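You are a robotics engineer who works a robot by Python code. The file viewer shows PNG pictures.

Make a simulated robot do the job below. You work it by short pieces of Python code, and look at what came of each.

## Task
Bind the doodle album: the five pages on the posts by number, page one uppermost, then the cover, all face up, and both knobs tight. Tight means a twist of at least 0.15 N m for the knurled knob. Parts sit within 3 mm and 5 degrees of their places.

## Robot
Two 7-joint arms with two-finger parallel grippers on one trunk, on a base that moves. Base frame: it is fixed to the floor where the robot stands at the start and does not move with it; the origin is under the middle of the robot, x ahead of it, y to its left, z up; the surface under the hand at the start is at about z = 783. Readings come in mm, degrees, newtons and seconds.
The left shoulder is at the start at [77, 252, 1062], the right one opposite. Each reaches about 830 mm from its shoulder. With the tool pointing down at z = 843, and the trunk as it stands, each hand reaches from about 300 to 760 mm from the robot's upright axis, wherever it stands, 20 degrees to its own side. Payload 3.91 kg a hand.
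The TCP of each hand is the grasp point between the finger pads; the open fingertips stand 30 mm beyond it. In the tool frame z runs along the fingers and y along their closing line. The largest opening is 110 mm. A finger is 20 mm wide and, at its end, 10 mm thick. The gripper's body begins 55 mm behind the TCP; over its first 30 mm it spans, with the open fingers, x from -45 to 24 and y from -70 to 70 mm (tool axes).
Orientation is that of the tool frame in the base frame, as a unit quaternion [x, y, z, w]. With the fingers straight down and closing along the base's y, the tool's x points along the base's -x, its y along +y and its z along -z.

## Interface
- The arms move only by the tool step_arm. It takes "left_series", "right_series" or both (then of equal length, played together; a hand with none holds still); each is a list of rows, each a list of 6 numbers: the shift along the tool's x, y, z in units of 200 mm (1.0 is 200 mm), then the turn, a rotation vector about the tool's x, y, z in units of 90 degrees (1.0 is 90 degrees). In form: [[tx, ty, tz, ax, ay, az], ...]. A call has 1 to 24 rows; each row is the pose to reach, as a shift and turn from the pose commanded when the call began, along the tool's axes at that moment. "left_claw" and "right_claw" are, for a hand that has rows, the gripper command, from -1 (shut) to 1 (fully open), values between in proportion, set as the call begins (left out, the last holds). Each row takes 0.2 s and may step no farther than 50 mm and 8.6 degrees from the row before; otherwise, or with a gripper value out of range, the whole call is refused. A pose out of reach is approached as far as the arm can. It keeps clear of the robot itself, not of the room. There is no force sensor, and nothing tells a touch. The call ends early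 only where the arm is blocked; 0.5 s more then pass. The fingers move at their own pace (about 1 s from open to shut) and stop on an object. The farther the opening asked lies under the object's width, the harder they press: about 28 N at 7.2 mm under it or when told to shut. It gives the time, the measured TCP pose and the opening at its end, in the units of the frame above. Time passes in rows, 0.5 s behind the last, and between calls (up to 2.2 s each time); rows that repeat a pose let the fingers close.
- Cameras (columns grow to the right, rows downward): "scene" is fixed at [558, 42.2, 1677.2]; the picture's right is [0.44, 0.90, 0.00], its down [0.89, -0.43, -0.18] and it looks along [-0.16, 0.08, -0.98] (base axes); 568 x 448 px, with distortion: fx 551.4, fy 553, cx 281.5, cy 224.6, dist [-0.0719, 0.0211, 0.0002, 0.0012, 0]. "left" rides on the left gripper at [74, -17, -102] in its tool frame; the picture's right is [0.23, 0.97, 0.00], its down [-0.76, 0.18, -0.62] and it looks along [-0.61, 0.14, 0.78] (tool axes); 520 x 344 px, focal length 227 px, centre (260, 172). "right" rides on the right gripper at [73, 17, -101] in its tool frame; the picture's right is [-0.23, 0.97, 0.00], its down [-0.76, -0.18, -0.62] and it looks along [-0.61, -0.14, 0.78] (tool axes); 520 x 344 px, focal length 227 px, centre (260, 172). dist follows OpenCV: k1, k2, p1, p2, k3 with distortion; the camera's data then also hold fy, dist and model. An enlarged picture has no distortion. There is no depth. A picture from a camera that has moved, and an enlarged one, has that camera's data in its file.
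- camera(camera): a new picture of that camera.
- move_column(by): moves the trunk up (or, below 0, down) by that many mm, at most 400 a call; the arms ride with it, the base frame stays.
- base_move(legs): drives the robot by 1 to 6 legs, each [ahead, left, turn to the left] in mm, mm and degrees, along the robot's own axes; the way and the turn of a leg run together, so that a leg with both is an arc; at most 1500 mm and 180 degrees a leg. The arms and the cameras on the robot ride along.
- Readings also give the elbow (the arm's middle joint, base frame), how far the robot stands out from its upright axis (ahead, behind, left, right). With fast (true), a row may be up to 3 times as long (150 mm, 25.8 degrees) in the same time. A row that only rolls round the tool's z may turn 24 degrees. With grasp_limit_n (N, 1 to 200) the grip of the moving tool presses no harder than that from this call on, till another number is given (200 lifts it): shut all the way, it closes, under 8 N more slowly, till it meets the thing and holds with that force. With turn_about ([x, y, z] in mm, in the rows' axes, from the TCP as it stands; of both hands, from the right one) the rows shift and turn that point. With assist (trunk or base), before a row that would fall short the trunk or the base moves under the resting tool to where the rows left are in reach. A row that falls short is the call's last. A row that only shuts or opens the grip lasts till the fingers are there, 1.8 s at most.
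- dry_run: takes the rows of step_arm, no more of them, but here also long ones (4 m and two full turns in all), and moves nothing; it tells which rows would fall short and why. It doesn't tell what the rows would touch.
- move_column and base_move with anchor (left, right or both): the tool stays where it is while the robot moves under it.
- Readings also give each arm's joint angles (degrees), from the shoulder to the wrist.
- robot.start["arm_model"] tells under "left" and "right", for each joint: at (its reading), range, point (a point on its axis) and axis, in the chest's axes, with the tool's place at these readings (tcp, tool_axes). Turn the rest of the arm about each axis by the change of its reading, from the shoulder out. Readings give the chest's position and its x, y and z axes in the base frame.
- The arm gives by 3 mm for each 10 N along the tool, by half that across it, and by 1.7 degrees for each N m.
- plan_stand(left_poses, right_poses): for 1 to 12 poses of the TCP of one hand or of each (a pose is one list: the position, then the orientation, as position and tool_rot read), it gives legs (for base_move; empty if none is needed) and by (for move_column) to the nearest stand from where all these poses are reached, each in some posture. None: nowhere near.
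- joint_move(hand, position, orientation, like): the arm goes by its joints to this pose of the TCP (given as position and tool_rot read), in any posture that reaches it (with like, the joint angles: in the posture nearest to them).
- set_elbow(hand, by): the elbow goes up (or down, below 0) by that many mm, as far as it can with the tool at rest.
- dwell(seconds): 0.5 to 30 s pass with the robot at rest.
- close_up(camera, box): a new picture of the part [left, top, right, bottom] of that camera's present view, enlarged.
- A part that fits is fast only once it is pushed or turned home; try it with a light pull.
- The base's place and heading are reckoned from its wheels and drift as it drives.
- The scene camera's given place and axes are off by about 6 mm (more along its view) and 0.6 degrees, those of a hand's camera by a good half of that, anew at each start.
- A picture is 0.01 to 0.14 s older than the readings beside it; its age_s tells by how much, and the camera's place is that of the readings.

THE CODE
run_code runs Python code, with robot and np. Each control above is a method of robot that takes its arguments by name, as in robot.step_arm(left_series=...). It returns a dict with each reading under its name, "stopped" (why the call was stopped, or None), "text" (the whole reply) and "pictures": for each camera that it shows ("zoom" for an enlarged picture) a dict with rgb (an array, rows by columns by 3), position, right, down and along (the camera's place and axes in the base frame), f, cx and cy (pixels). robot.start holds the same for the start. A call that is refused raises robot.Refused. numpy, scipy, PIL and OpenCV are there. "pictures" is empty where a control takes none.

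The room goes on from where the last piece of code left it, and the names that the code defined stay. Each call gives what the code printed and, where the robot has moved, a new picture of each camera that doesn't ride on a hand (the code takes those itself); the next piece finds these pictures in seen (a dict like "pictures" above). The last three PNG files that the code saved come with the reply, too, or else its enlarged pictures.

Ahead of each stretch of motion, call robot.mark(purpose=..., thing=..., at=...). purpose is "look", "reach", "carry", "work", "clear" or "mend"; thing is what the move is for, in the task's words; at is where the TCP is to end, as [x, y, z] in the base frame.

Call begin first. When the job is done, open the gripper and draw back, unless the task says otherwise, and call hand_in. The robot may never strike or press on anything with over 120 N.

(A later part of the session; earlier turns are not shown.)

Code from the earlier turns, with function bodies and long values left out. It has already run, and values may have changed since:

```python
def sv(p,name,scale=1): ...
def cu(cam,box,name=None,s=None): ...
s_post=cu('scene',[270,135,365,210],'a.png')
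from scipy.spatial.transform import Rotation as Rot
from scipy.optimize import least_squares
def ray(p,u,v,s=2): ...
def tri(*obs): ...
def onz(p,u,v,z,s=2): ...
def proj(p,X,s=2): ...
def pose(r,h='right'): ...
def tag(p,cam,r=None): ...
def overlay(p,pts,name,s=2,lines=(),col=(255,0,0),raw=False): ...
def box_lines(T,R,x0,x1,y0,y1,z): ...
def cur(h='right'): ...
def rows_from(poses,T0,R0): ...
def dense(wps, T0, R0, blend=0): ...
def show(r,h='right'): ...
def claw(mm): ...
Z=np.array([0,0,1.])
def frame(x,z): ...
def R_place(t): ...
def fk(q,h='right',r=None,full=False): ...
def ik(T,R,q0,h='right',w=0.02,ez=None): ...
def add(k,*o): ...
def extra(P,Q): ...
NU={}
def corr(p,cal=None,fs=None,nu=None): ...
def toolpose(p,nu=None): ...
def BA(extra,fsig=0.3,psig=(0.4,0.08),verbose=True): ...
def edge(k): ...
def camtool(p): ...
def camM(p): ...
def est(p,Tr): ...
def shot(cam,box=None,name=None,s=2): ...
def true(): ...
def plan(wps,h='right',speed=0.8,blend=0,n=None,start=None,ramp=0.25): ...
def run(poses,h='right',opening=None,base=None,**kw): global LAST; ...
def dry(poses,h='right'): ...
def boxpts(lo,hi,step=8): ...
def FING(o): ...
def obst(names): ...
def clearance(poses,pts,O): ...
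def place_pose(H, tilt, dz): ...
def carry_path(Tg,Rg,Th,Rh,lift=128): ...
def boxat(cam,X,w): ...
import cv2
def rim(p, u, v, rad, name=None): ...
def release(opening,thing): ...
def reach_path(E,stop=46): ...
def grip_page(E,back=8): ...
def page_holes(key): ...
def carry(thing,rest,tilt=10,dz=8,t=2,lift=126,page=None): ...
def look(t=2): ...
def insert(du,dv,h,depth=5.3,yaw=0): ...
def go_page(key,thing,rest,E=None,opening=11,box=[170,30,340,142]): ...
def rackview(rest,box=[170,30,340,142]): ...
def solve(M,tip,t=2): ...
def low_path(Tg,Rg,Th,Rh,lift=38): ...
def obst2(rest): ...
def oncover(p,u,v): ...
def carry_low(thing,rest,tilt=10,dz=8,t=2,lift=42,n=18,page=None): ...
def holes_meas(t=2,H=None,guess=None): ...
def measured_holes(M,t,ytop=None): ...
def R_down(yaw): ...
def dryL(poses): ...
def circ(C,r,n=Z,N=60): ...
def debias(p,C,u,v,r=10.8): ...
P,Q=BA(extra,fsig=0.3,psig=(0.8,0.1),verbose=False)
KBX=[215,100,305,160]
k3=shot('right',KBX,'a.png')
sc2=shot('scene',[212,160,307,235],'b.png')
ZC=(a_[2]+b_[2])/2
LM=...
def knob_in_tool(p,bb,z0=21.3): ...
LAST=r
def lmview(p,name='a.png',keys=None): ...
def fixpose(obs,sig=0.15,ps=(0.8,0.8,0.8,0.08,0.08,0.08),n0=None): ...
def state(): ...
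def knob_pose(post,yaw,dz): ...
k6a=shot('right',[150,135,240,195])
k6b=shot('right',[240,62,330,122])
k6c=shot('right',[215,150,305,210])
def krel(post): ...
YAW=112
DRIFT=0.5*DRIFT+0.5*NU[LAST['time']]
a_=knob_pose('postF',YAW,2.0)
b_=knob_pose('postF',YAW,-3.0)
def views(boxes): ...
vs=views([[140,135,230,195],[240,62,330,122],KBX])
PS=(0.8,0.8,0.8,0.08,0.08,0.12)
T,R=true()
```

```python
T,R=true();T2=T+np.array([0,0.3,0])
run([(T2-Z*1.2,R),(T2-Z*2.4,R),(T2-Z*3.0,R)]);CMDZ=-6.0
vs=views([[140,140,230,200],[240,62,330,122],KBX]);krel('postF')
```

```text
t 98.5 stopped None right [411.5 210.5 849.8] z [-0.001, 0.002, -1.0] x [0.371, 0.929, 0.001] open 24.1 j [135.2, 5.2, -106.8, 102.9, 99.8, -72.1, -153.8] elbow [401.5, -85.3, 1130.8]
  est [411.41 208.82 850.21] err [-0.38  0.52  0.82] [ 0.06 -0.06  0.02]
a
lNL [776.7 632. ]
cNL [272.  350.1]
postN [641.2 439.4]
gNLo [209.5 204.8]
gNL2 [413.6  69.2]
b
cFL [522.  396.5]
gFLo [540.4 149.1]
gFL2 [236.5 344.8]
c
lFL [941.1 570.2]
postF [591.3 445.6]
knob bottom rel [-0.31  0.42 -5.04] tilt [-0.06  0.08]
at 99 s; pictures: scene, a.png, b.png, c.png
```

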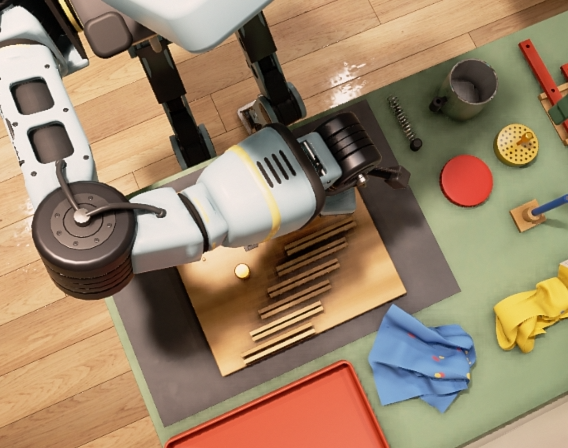

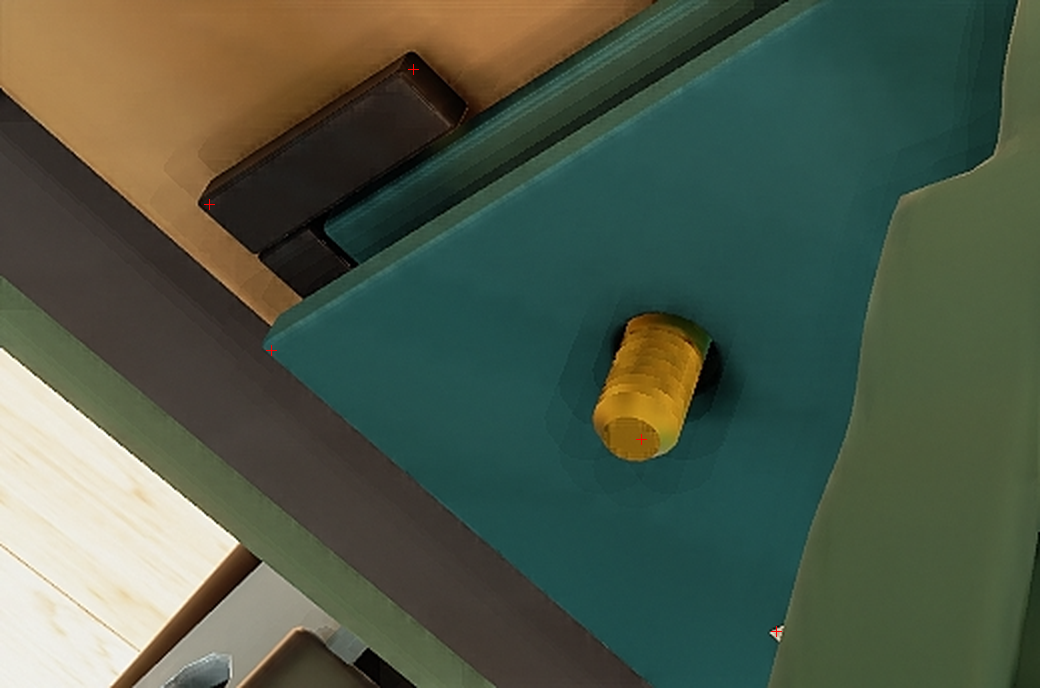

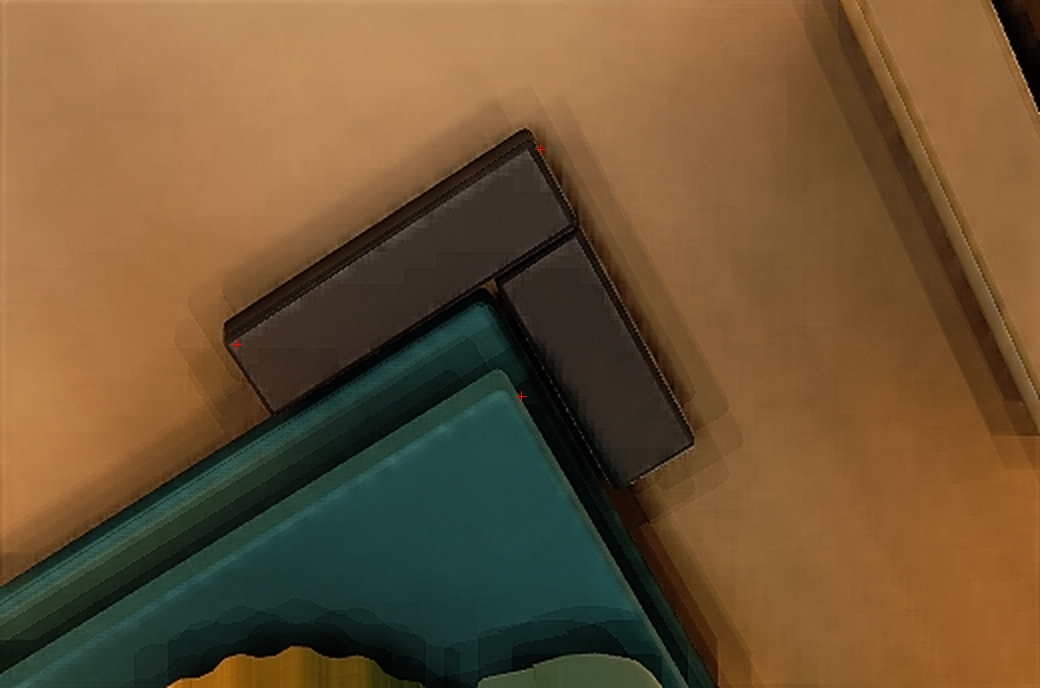

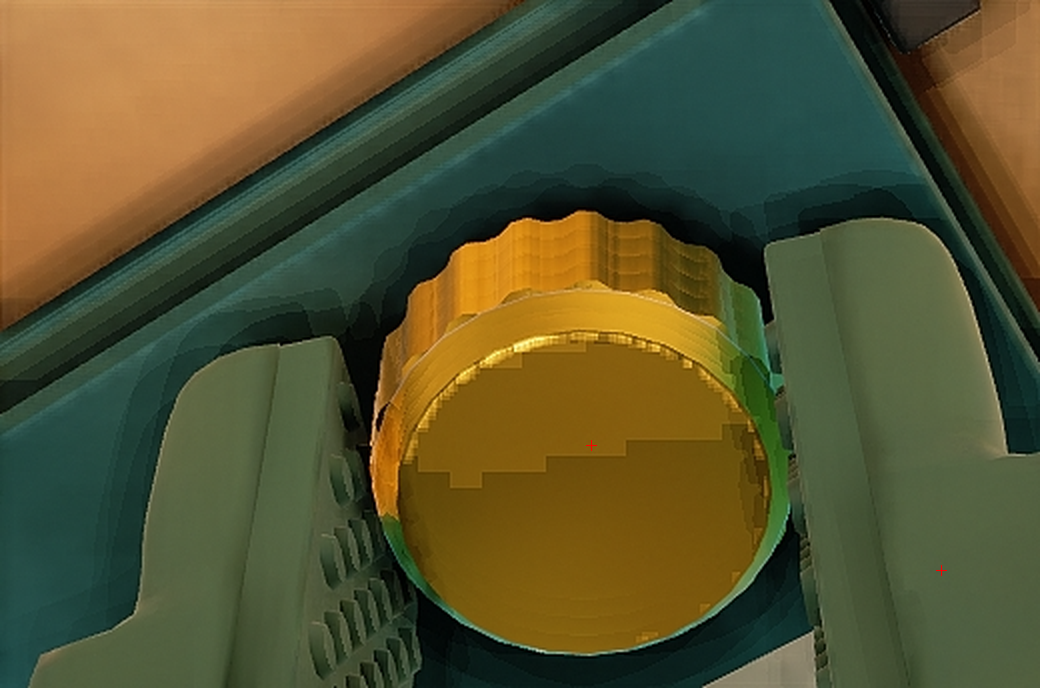

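```python
fixpose([(vs[0],632,439,P['postN']),(vs[0],769,633,LM['lNL']),(vs[0],262,348,LM['cNL']),(vs[0],199,203,LM['gNLo']),(vs[1],511,388,LM['cFL']),(vs[1],531,142,LM['gFLo']),(vs[1],224,341,LM['gFL2'])],ps=PS)
d=krel('postF')
```

```text
fix [ 0.04 -2.5  -0.28  0.   -0.01 -0.26] res [-0.06 -0.07 -0.03 -0.14 -0.03  0.08  0.04  0.05  0.04  0.14 -0.05  0.03  0.13 -0.1 ] true [411.65 208.11 849.93]
knob bottom rel [-0.06 -0.29 -5.32] tilt [-0.05  0.08]
at 99 s; pictures: none, as the robot has not moved
```

```python
def twist(total,down=0.,rate=20,shift=(0,0),**kw):
    global LAST
    T,R=true();d=R.inv().apply([shift[0],shift[1],0])/200
    n=int(np.ceil(abs(total)/rate))+1;w=np.ones(n);w[0]=w[-1]=0.5;a=np.cumsum(w)/w.sum()*total
    rows=([[float(d[0]),float(d[1]),down/200,0,0,0]] if down or any(shift) else [])+[[float(d[0]),float(d[1]),down/200,0,0,float(x/90)] for x in a]
    r=robot.step_arm(right_series=rows,**kw);LAST=r;show(r);T2,R2=true()
    print('turned',np.degrees(np.arctan2(*(R.inv()*R2).apply([1,0,0])[[1,0]]))%360,'of',total%360,'dz',T2[2]-T[2])
robot.mark(purpose='work',thing='first knob',at=[float(P['postF'][0]),float(P['postF'][1]),845.3])
twist(160,down=1.8,shift=(0,0.2));CMDZ=-7.66
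k7=shot('right');lmview(k7);shot('right',KBX,'b.png');krel('postF')
```

```text
t 101.1 stopped None right [410.6 209.4 849.5] z [-0.003, 0.0, -1.0] x [-0.034, -0.999, 0.0] open 24.1 j [147.8, -0.1, -119.0, 102.9, 112.4, -58.5, 1.9] elbow [382.9, -57.2, 1191.0]
turned 160.10631825115868 of 160 dz -0.3887681892786077
lNL [761.5 142. ]
lFL [477.8 206.7]
cNL [785.9 253.1]
cFL [476.6 312.9]
postN [727.1 240.2]
postF [529.4 280.7]
t1 [632.6  80.7]
t2 [708.2  38.8]
gFLo [469.1 310.5]
gNLo [783.  248.7]
gFL2 [517.8 301.1]
gNL2 [725.6 258.2]
t3 [572.  65.]
knob bottom rel [-0.83 -0.75 -5.71] tilt [-0.43  0.03]
at 101 s; pictures: scene, a.png, b.png
```

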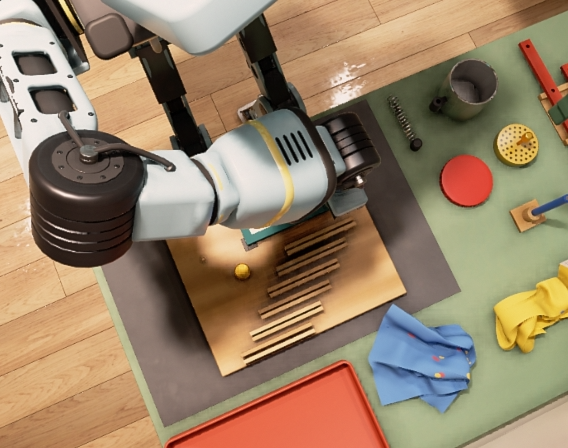

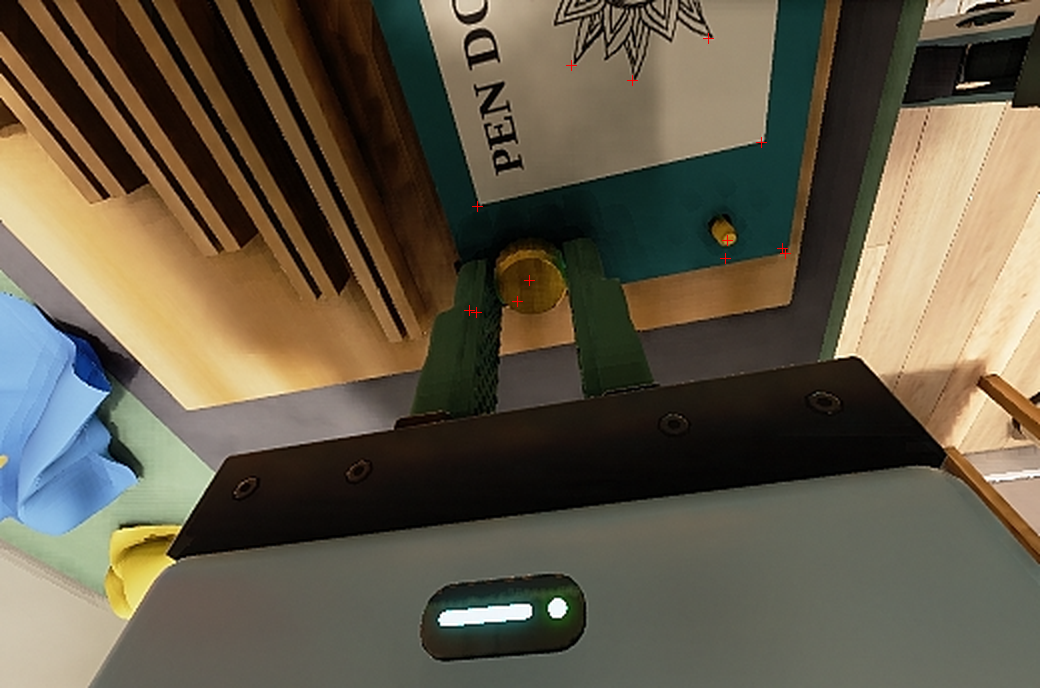

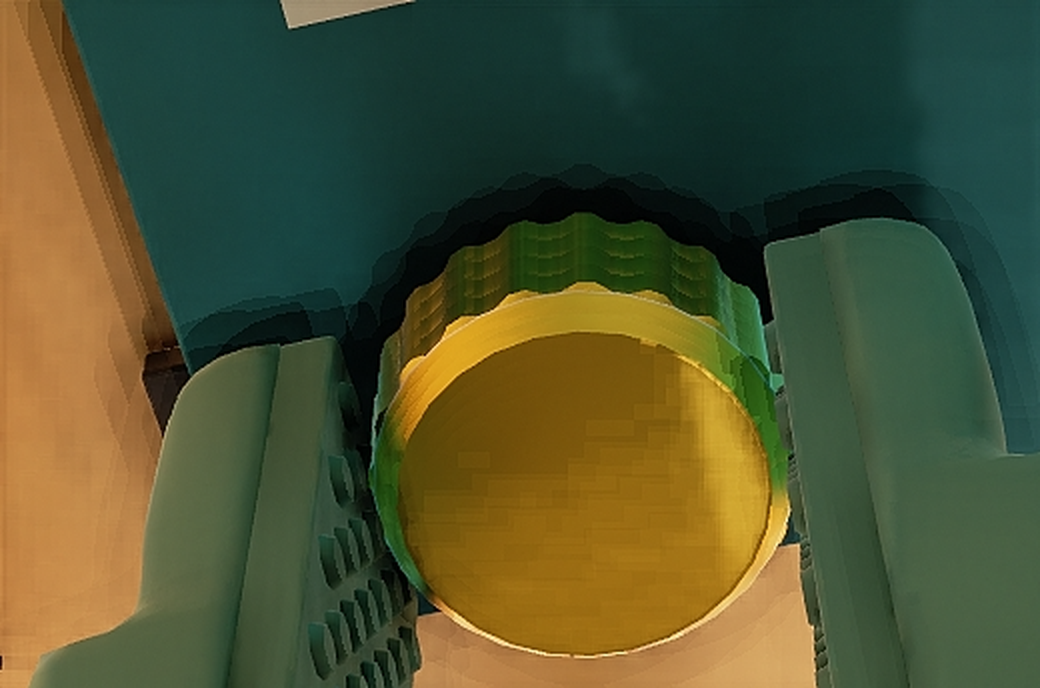

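```python
vs=[shot('right',b,n) for b,n in(([320,60,420,126],'a.png'),([225,20,355,106],'b.png'))]
for p in vs: lmview(p,'x.png')
import os;os.remove('x.png')
```

```text
lNL [631.8 115.2]
postN [452.9 625.9]
gNLo [743.5 670. ]
lFL [111.3 666.8]
t1 [730.5 162.7]
t3 [487.8 100.2]
at 101 s; pictures: a.png, b.png
```

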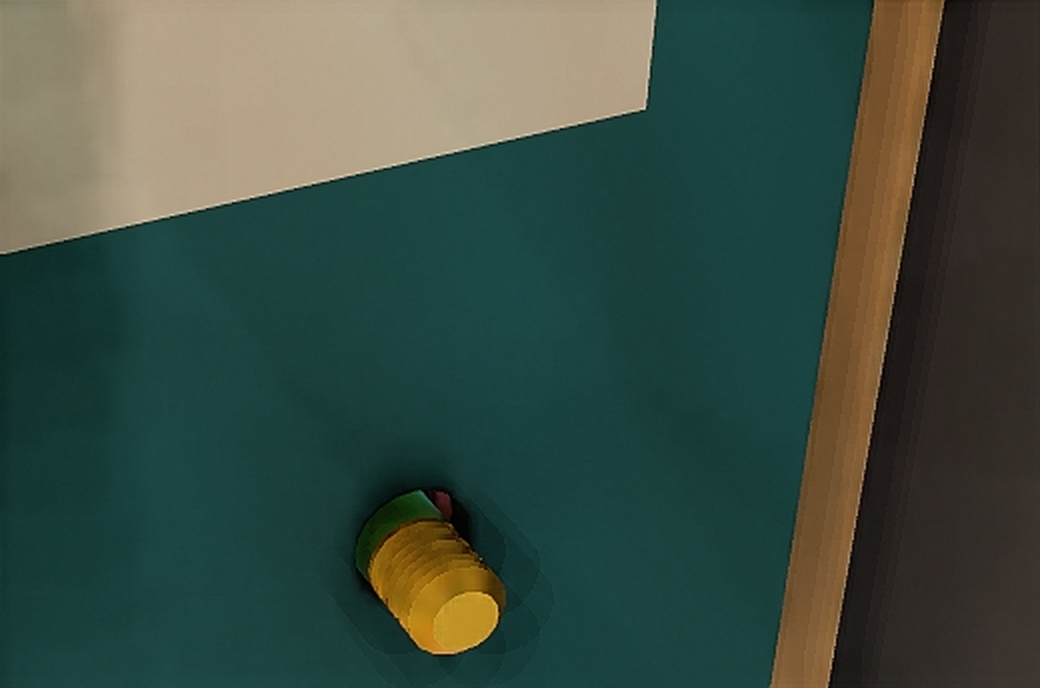

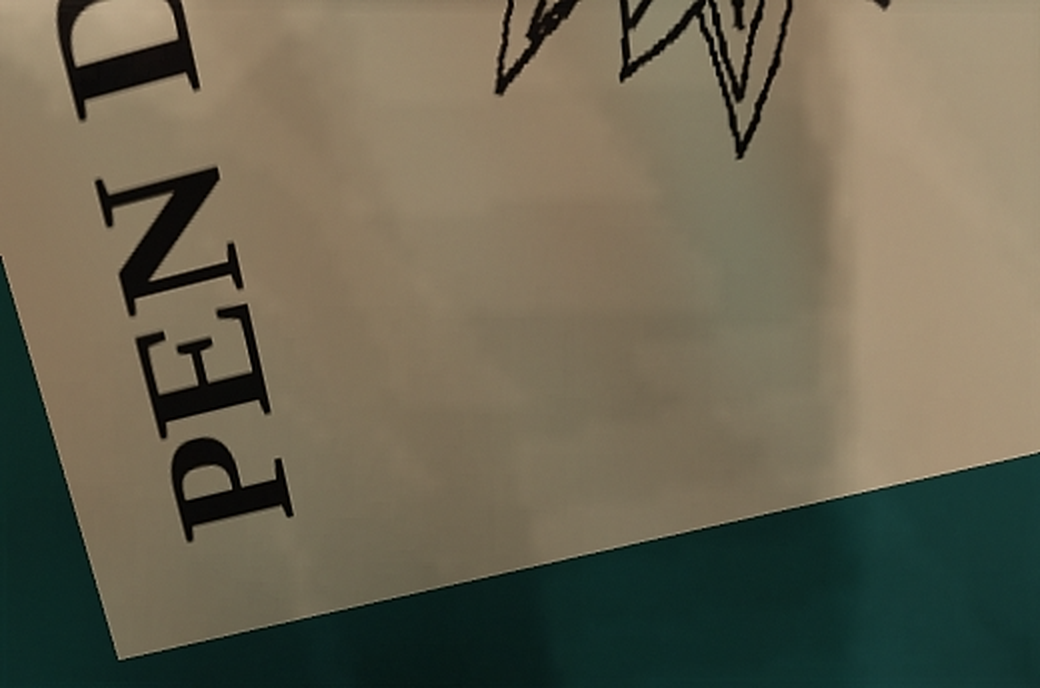

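```python
fixpose([(vs[0],467,622,P['postN']),(vs[0],646,109,LM['lNL']),(vs[1],119,660,LM['lFL']),(vs[1],740,157,LM['t1']),(vs[1],499,93,LM['t3'])],ps=PS)
d=krel('postF');print(LAST['text'].split('right_elbow')[1][:120])
```

```text
fix [ 0.53 -1.55 -0.06 -0.   -0.02 -0.14] res [-0.09 -0.07  0.01 -0.   -0.    0.16  0.11 -0.05 -0.04  0.02] true [411.64 207.63 849.47]
knob bottom rel [-0.1  -0.51 -5.77] tilt [-0.41  0.02]
: [382.9, -57.2, 1191.0]
right joints allow a turn about the tool's z of: [130.0, -180.0]
trunk travel left (down, up):
at 101 s; pictures: none, as the robot has not moved
```

```python
def dryturn(tot): print(tot,robot.dry_run(right_series=[[0,0,0,0,0,float(a/90)] for a in np.linspace(0,tot,int(abs(tot)/20)+2)[1:]])['text'])
dryturn(150)
twist(150,rate=22)
k8=shot('right');lmview(k8);shot('right',KBX,'b.png');krel('postF');print(LAST['text'].split('right_elbow')[1][:120])
```

```text
150 every row is in reach
t 103.0 stopped None right [410.5 209.2 849. ] z [-0.003, 0.002, -1.0] x [-0.469, 0.883, 0.003] open 24.1 j [152.4, -2.8, -123.5, 103.0, 118.0, -53.1, 149.0] elbow [372.7, -43.5, 1212.2]
turned 149.94904047867246 of 150 dz -0.31909630220695817
lNL [305.9 268. ]
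lFL [540.5 327.5]
lNR [303.6 452.7]
lFR [476.4 483.9]
cNL [266.9 143.2]
cFL [611.6 245.9]
mid [384.4 391.1]
postN [335.7 225.4]
postF [532.9 278.6]
t1 [398.8 344.2]
t2 [346.7 342.3]
gFLo [630.  216.3]
gNLo [265.9 102.5]
gFL2 [575.9 199.4]
gNL2 [335.2 123.1]
t3 [434.2 366.4]
knob bottom rel [-0.58 -0.21 -6.09] tilt [-0.03  0.25]
: [372.7, -43.5, 1212.2]
right joints allow a turn about the tool's z of: [30.0, -320.0]
trunk travel left (down, up): [
at 103 s; pictures: scene, a.png, b.png
```

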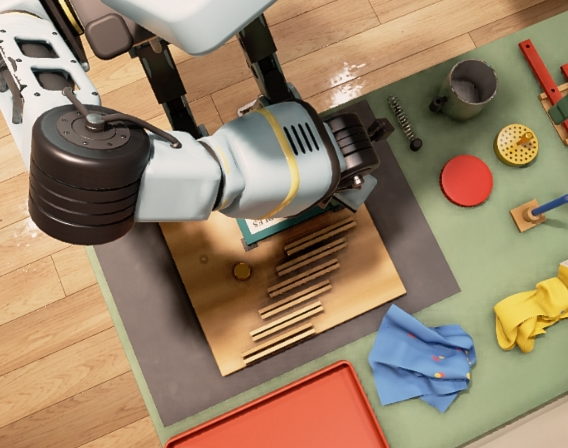

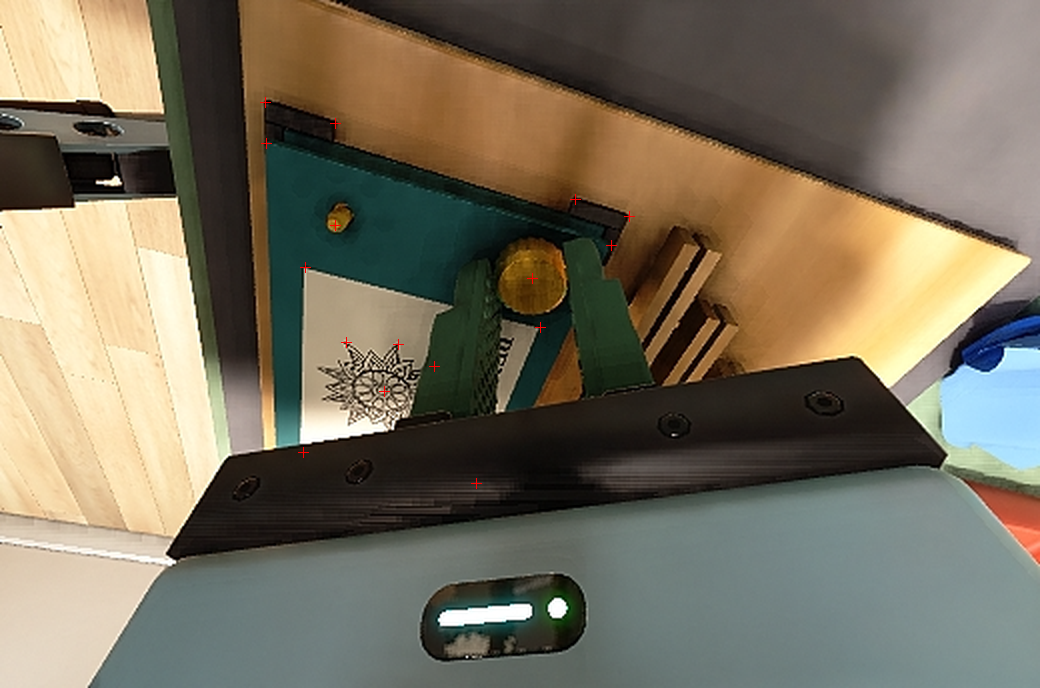

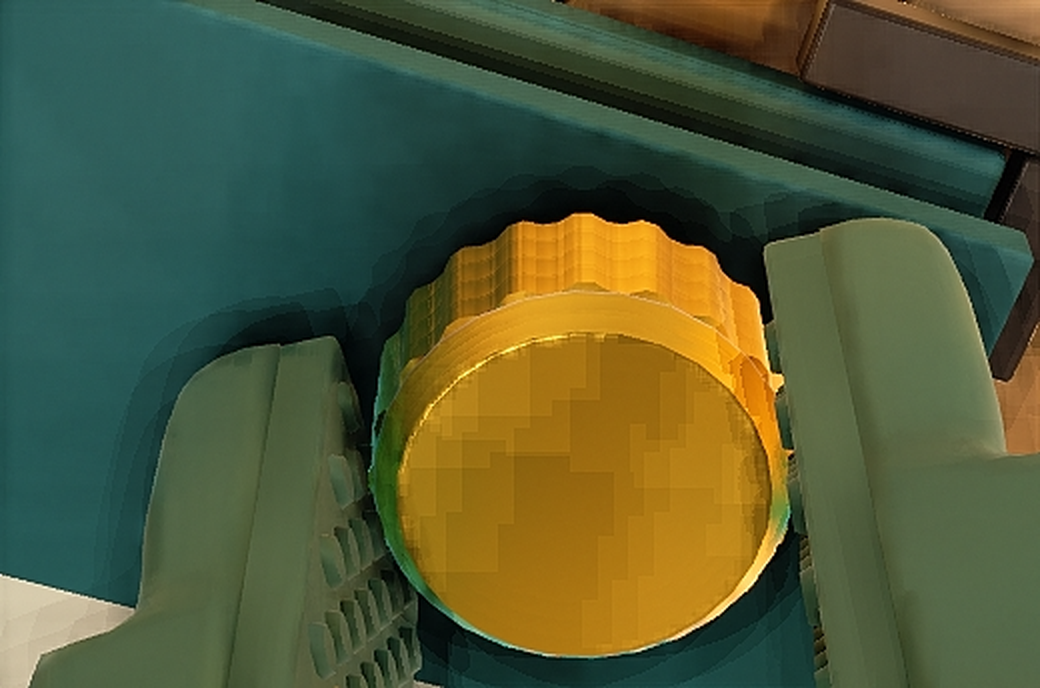

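```python
def lmprint(p):
    H,W=p['rgb'].shape[:2]
    print({k:proj(corr(p),X).round().tolist() for k,X in LM.items() if 0<proj(corr(p),X)[0]<2*W and 0<proj(corr(p),X)[1]<2*H})
vs=[shot('right',b,n) for b,n in(([110,60,260,160],'a.png'),([235,90,355,170],'b.png'))]
for p in vs: lmprint(p)
```

```text
{'lNL': [300.0, 509.0], 'cNL': [165.0, 80.0], 'postN': [402.0, 362.0], 'gNL2': [400.0, 11.0]}
{'lFL': [307.0, 634.0], 'cFL': [613.0, 284.0], 'postF': [274.0, 424.0], 'gFLo': [692.0, 156.0], 'gFL2': [459.0, 84.0]}
at 103 s; pictures: a.png, b.png
```

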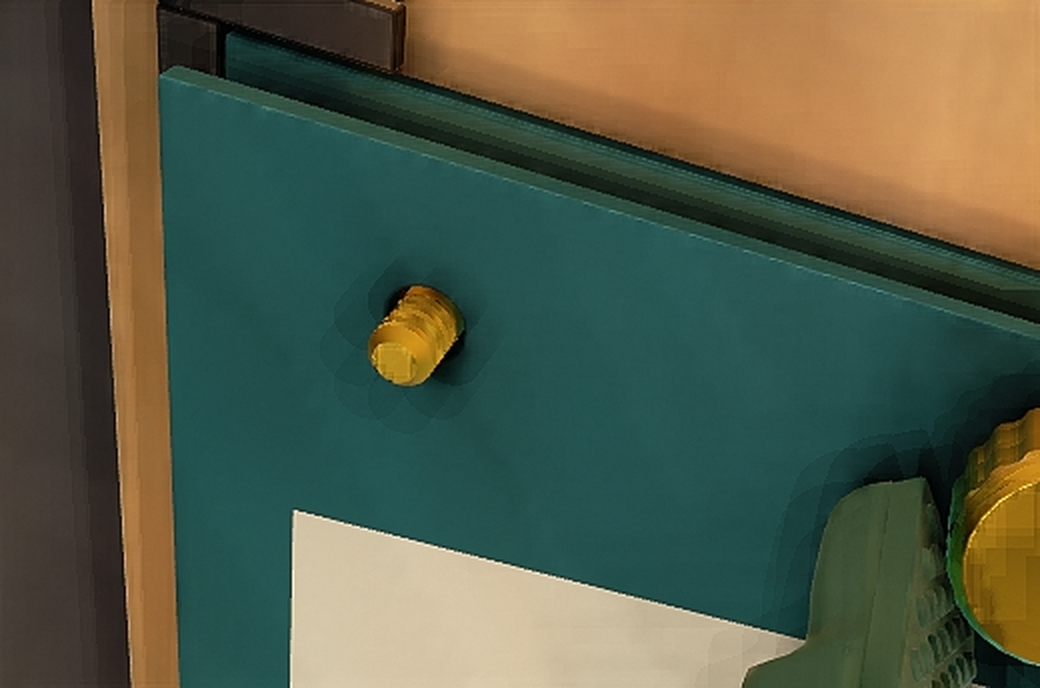

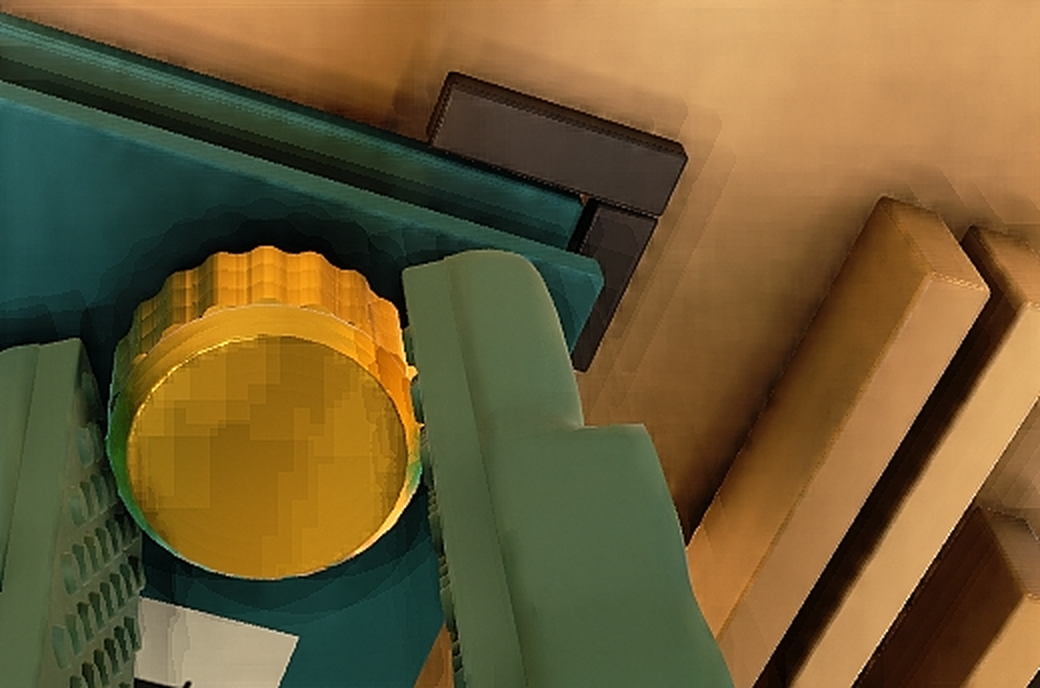

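```python
fixpose([(vs[0],394,362,P['postN']),(vs[0],293,510,LM['lNL']),(vs[0],159,77,LM['cNL']),(vs[1],299,636,LM['lFL']),(vs[1],605,284,LM['cFL']),(vs[1],687,156,LM['gFLo']),(vs[1],450,83,LM['gFL2'])],ps=PS)
d=krel('postF');dryturn(-300)
```

```text
fix [ 0.44 -1.7  -0.15  0.02  0.02 -0.15] res [ 0.06 -0.01 -0.02 -0.16 -0.16  0.2   0.09 -0.1   0.03 -0.01 -0.18  0.03  0.19  0.05] true [411.62 208.22 849.01]
knob bottom rel [ 0.05 -0.11 -6.24] tilt [-0.04  0.27]
-300 every row is in reach
at 103 s; pictures: scene
```

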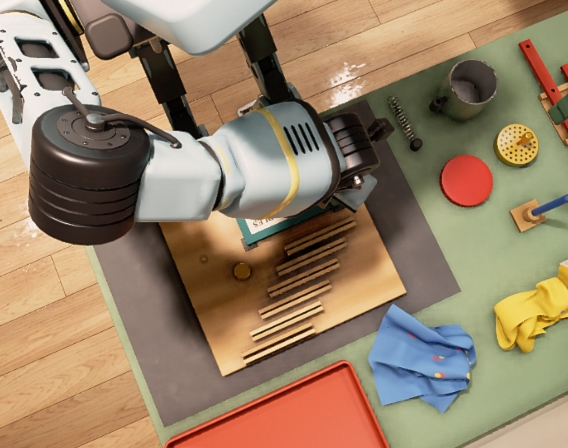

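```python
def stroke(total,opening,down=0.,rate=23.5,shift=(0,0),**kw):
    global LAST
    T,R=true();d=R.inv().apply([shift[0],shift[1],0])/200
    n=int(np.ceil(abs(total)/rate))+1;w=np.ones(n);w[0]=w[-1]=0.5;a=np.cumsum(w)/w.sum()*total
    rows=[[0.]*6]+([[float(d[0]),float(d[1]),down/200,0,0,0]] if down or any(shift) else [])+[[float(d[0]),float(d[1]),down/200,0,0,float(x/90)] for x in a]
    r=robot.step_arm(right_series=rows,right_claw=claw(opening),**kw);LAST=r;show(r);T2,R2=true()
    print('turned',round(np.degrees(np.arctan2(*(R.inv()*R2).apply([1,0,0])[[1,0]]))%360,2),'of',total%360,'dz',round(T2[2]-T[2],2),LAST['text'].split('tool\'s z of:')[1][:18])
stroke(-310,34)
kb=shot('right',KBX,'c.png');krel('postF')
vs=[shot('right',b,n) for b,n in(([140,140,230,200],'a.png'),([240,62,330,122],'b.png'))]
for p in vs: lmprint(p)
```

```text
t 106.8 stopped None right [410.9 210.3 848.6] z [-0.001, -0.003, -1.0] x [0.368, 0.93, -0.003] open 34.1 j [130.1, 6.2, -102.0, 102.8, 95.3, -77.6, -153.1] elbow [409.5, -91.2, 1101.6]
turned 49.67 of 50 dz -0.31  [340.0, -10.0]
tr
knob bottom rel [-0.34 -0.2  -6.55] tilt [ 0.08 -0.08]
{'lNL': [763.0, 639.0], 'cNL': [253.0, 355.0], 'postN': [626.0, 446.0], 'gNLo': [190.0, 208.0], 'gNL2': [396.0, 71.0]}
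{'cFL': [521.0, 398.0], 'gFLo': [539.0, 148.0], 'gFL2': [232.0, 344.0]}
at 107 s; pictures: scene, c.png, a.png, b.png
```

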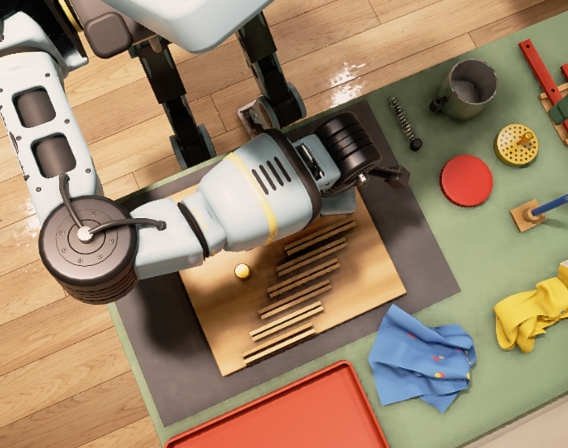

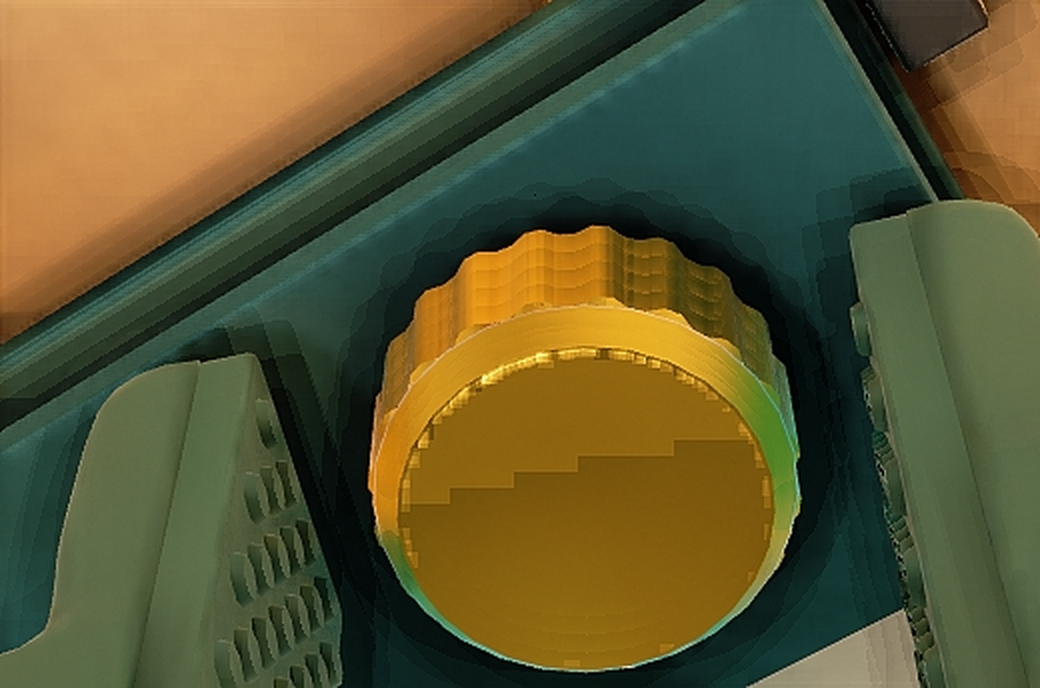

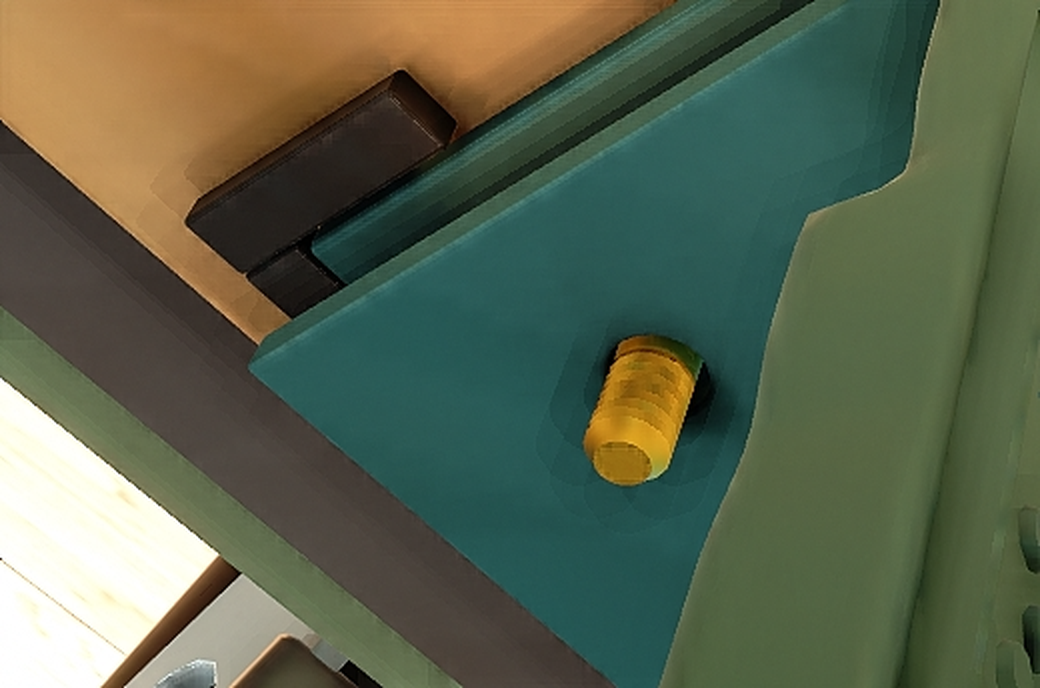

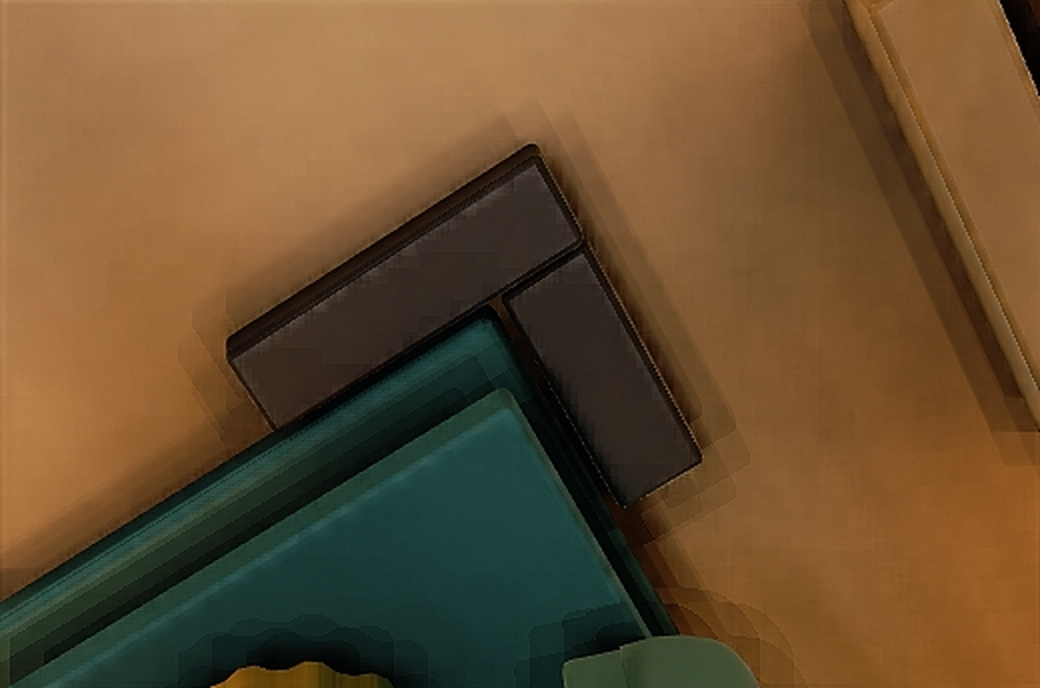

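```python
fixpose([(vs[0],622,463,P['postN']),(vs[0],248,369,LM['cNL']),(vs[0],186,222,LM['gNLo']),(vs[1],515,406,LM['cFL']),(vs[1],539,158,LM['gFLo']),(vs[1],227,357,LM['gFL2'])],ps=PS)
d=krel('postF')
def knob_gap(p,bb,post):
    q=corr(p)
    def f(x):
        uv=proj(q,circ(np.r_[P[post][:2]+x[:2],x[2]],10.9,Z,200));return np.r_[(np.r_[uv.min(0),uv.max(0)]-bb)/2,x[:2]/0.1]
    s=least_squares(f,[0,0,828.]);print('knob top',s.x,'gap to cover',round(s.x[2]-11.45-ZC,2),s.fun)
knob_gap(kb,[398,347,775,669],'postF')
```

```text
fix [ 0.14 -1.63 -1.02  0.01 -0.01 -0.32] res [ 0.03 -0.13  0.01  0.05 -0.07 -0.04  0.14  0.21 -0.19  0.02  0.05 -0.08] true [411.64 208.44 847.67]
knob bottom rel [ 0.01 -0.04 -7.57] tilt [ 0.09 -0.07]
knob top [  0.03  -0.02 828.38] gap to cover 4.37 [ 0.   -0.24 -0.45  0.28  0.32 -0.21]
at 107 s; pictures: none, as the robot has not moved
```

```python
def phase(p):
    # knurl phase from the outline of the knob's lower rim, in the tool frame
    im=np.asarray(p['rgb']).astype(np.float32);f=(im[...,0]-im[...,2])/(im.sum(-1)+30);T,R=toolpose(p);q=corr(p)
    A=np.radians(np.arange(-46,26,1.0));rs=np.arange(15,9.5,-0.04);out=[]
    for a in A:
        X=T+R.apply(np.stack([rs*np.cos(a),rs*np.sin(a),np.full_like(rs,32.5)],1));uv=(proj(q,X,1)-0.5).astype(np.float32)
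        v=cv2.remap(f,uv[:,:1],uv[:,1:],cv2.INTER_LINEAR)[:,0];k=np.argmax(v>0.07);out.append(rs[k])
    out=np.array(out);B=np.stack([A*0+1,A,A*A,np.cos(20*A),np.sin(20*A)],1);c=np.linalg.lstsq(B,out,rcond=None)[0]
    print('knurl phase',round(np.degrees(np.arctan2(c[4],c[3]))/20,1),'amp',round(np.hypot(c[3],c[4]),2),'r',round(c[0],2),'res',round(np.std(out-B@c),2))
phase(k3);phase(kb)
stroke(320,0,down=0.3);ka=shot('right',KBX,'a.png');phase(ka)
stroke(-320,34);kb=shot('right',KBX,'b.png');phase(kb);krel('postF')
```

```text
knurl phase 2.4 amp 0.0 r 15.0 res 0.0
knurl phase -2.8 amp 0.23 r 11.73 res 0.09
t 111.1 stopped None right [410.6 211.1 846.9] z [-0.006, 0.002, -1.0] x [-0.309, 0.951, 0.004] open 23.8 j [152.0, -2.7, -123.3, 102.9, 117.8, -53.5, 159.2] elbow [373.3, -46.4, 1207.6]
turned 320.34 of 320 dz -0.57  [20.0, -330.0]
tr
knurl phase -4.1 amp 0.27 r 12.0 res 0.07
t 115.1 stopped None right [409.1 209.7 848.1] z [0.0, 0.0, -1.0] x [0.366, 0.931, 0.0] open 33.8 j [131.1, 6.2, -102.1, 103.1, 96.0, -77.3, -153.2] elbow [410.2, -93.8, 1101.7]
turned 39.42 of 40 dz 0.9  [340.0, -10.0]
tr
knurl phase -5.9 amp 0.28 r 12.59 res 0.03
knob bottom rel [-1.74 -0.05 -7.24] tilt [ 0.12 -0.15]
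at 115 s; pictures: scene, a.png, b.png
```

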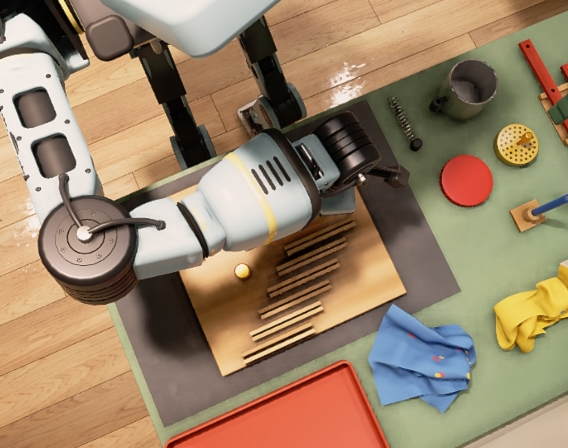

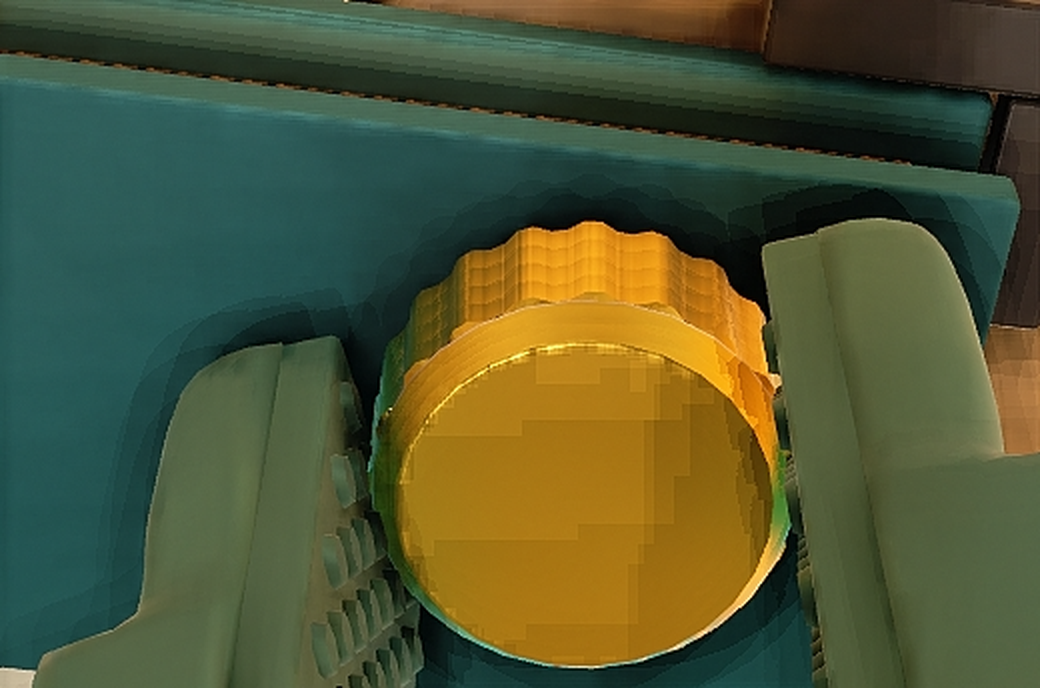

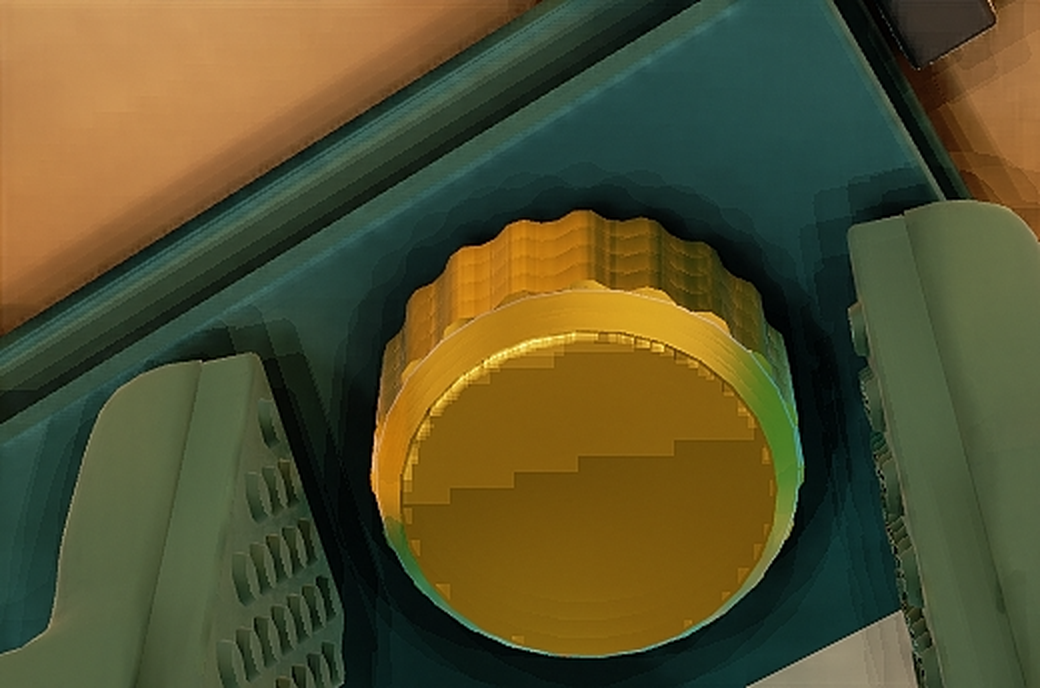

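```python
stroke(320,0,down=0.6);ka=shot('right',KBX,'a.png');phase(ka)
stroke(-320,34);kb=shot('right',KBX,'b.png');phase(kb);krel('postF')
vs=[shot('right',[140,62,330,188],'c.png')];lmprint(vs[0])
```

```text
t 119.5 stopped None right [409.2 210.1 847.7] z [-0.007, 0.0, -1.0] x [-0.313, 0.95, 0.003] open 23.7 j [151.1, -2.4, -122.8, 102.8, 116.9, -54.0, 159.3] elbow [375.0, -45.6, 1211.3]
turned 320.19 of 320 dz 0.02  [20.0, -340.0]
tr
knurl phase -0.4 amp 0.18 r 11.0 res 0.15
t 123.3 stopped None right [409.2 209.4 847.8] z [-0.001, -0.003, -1.0] x [0.367, 0.93, -0.003] open 33.7 j [130.6, 6.3, -102.0, 103.0, 95.7, -77.6, -153.2] elbow [410.4, -93.1, 1100.3]
turned 39.76 of 40 dz -0.3  [340.0, -20.0]
tr
knurl phase -2.2 amp 0.25 r 12.25 res 0.05
knob bottom rel [-1.39 -1.02 -7.52] tilt [-0.09 -0.23]
{'lFL': [860.0, 478.0], 'cNL': [117.0, 590.0], 'cFL': [799.0, 182.0], 'postN': [297.0, 634.0], 'postF': [692.0, 417.0], 'gFLo': [808.0, 62.0], 'gNLo': [87.0, 519.0], 'gFL2': [660.0, 156.0], 'gNL2': [187.0, 454.0]}
at 123 s; pictures: scene, a.png, b.png, c.png
```

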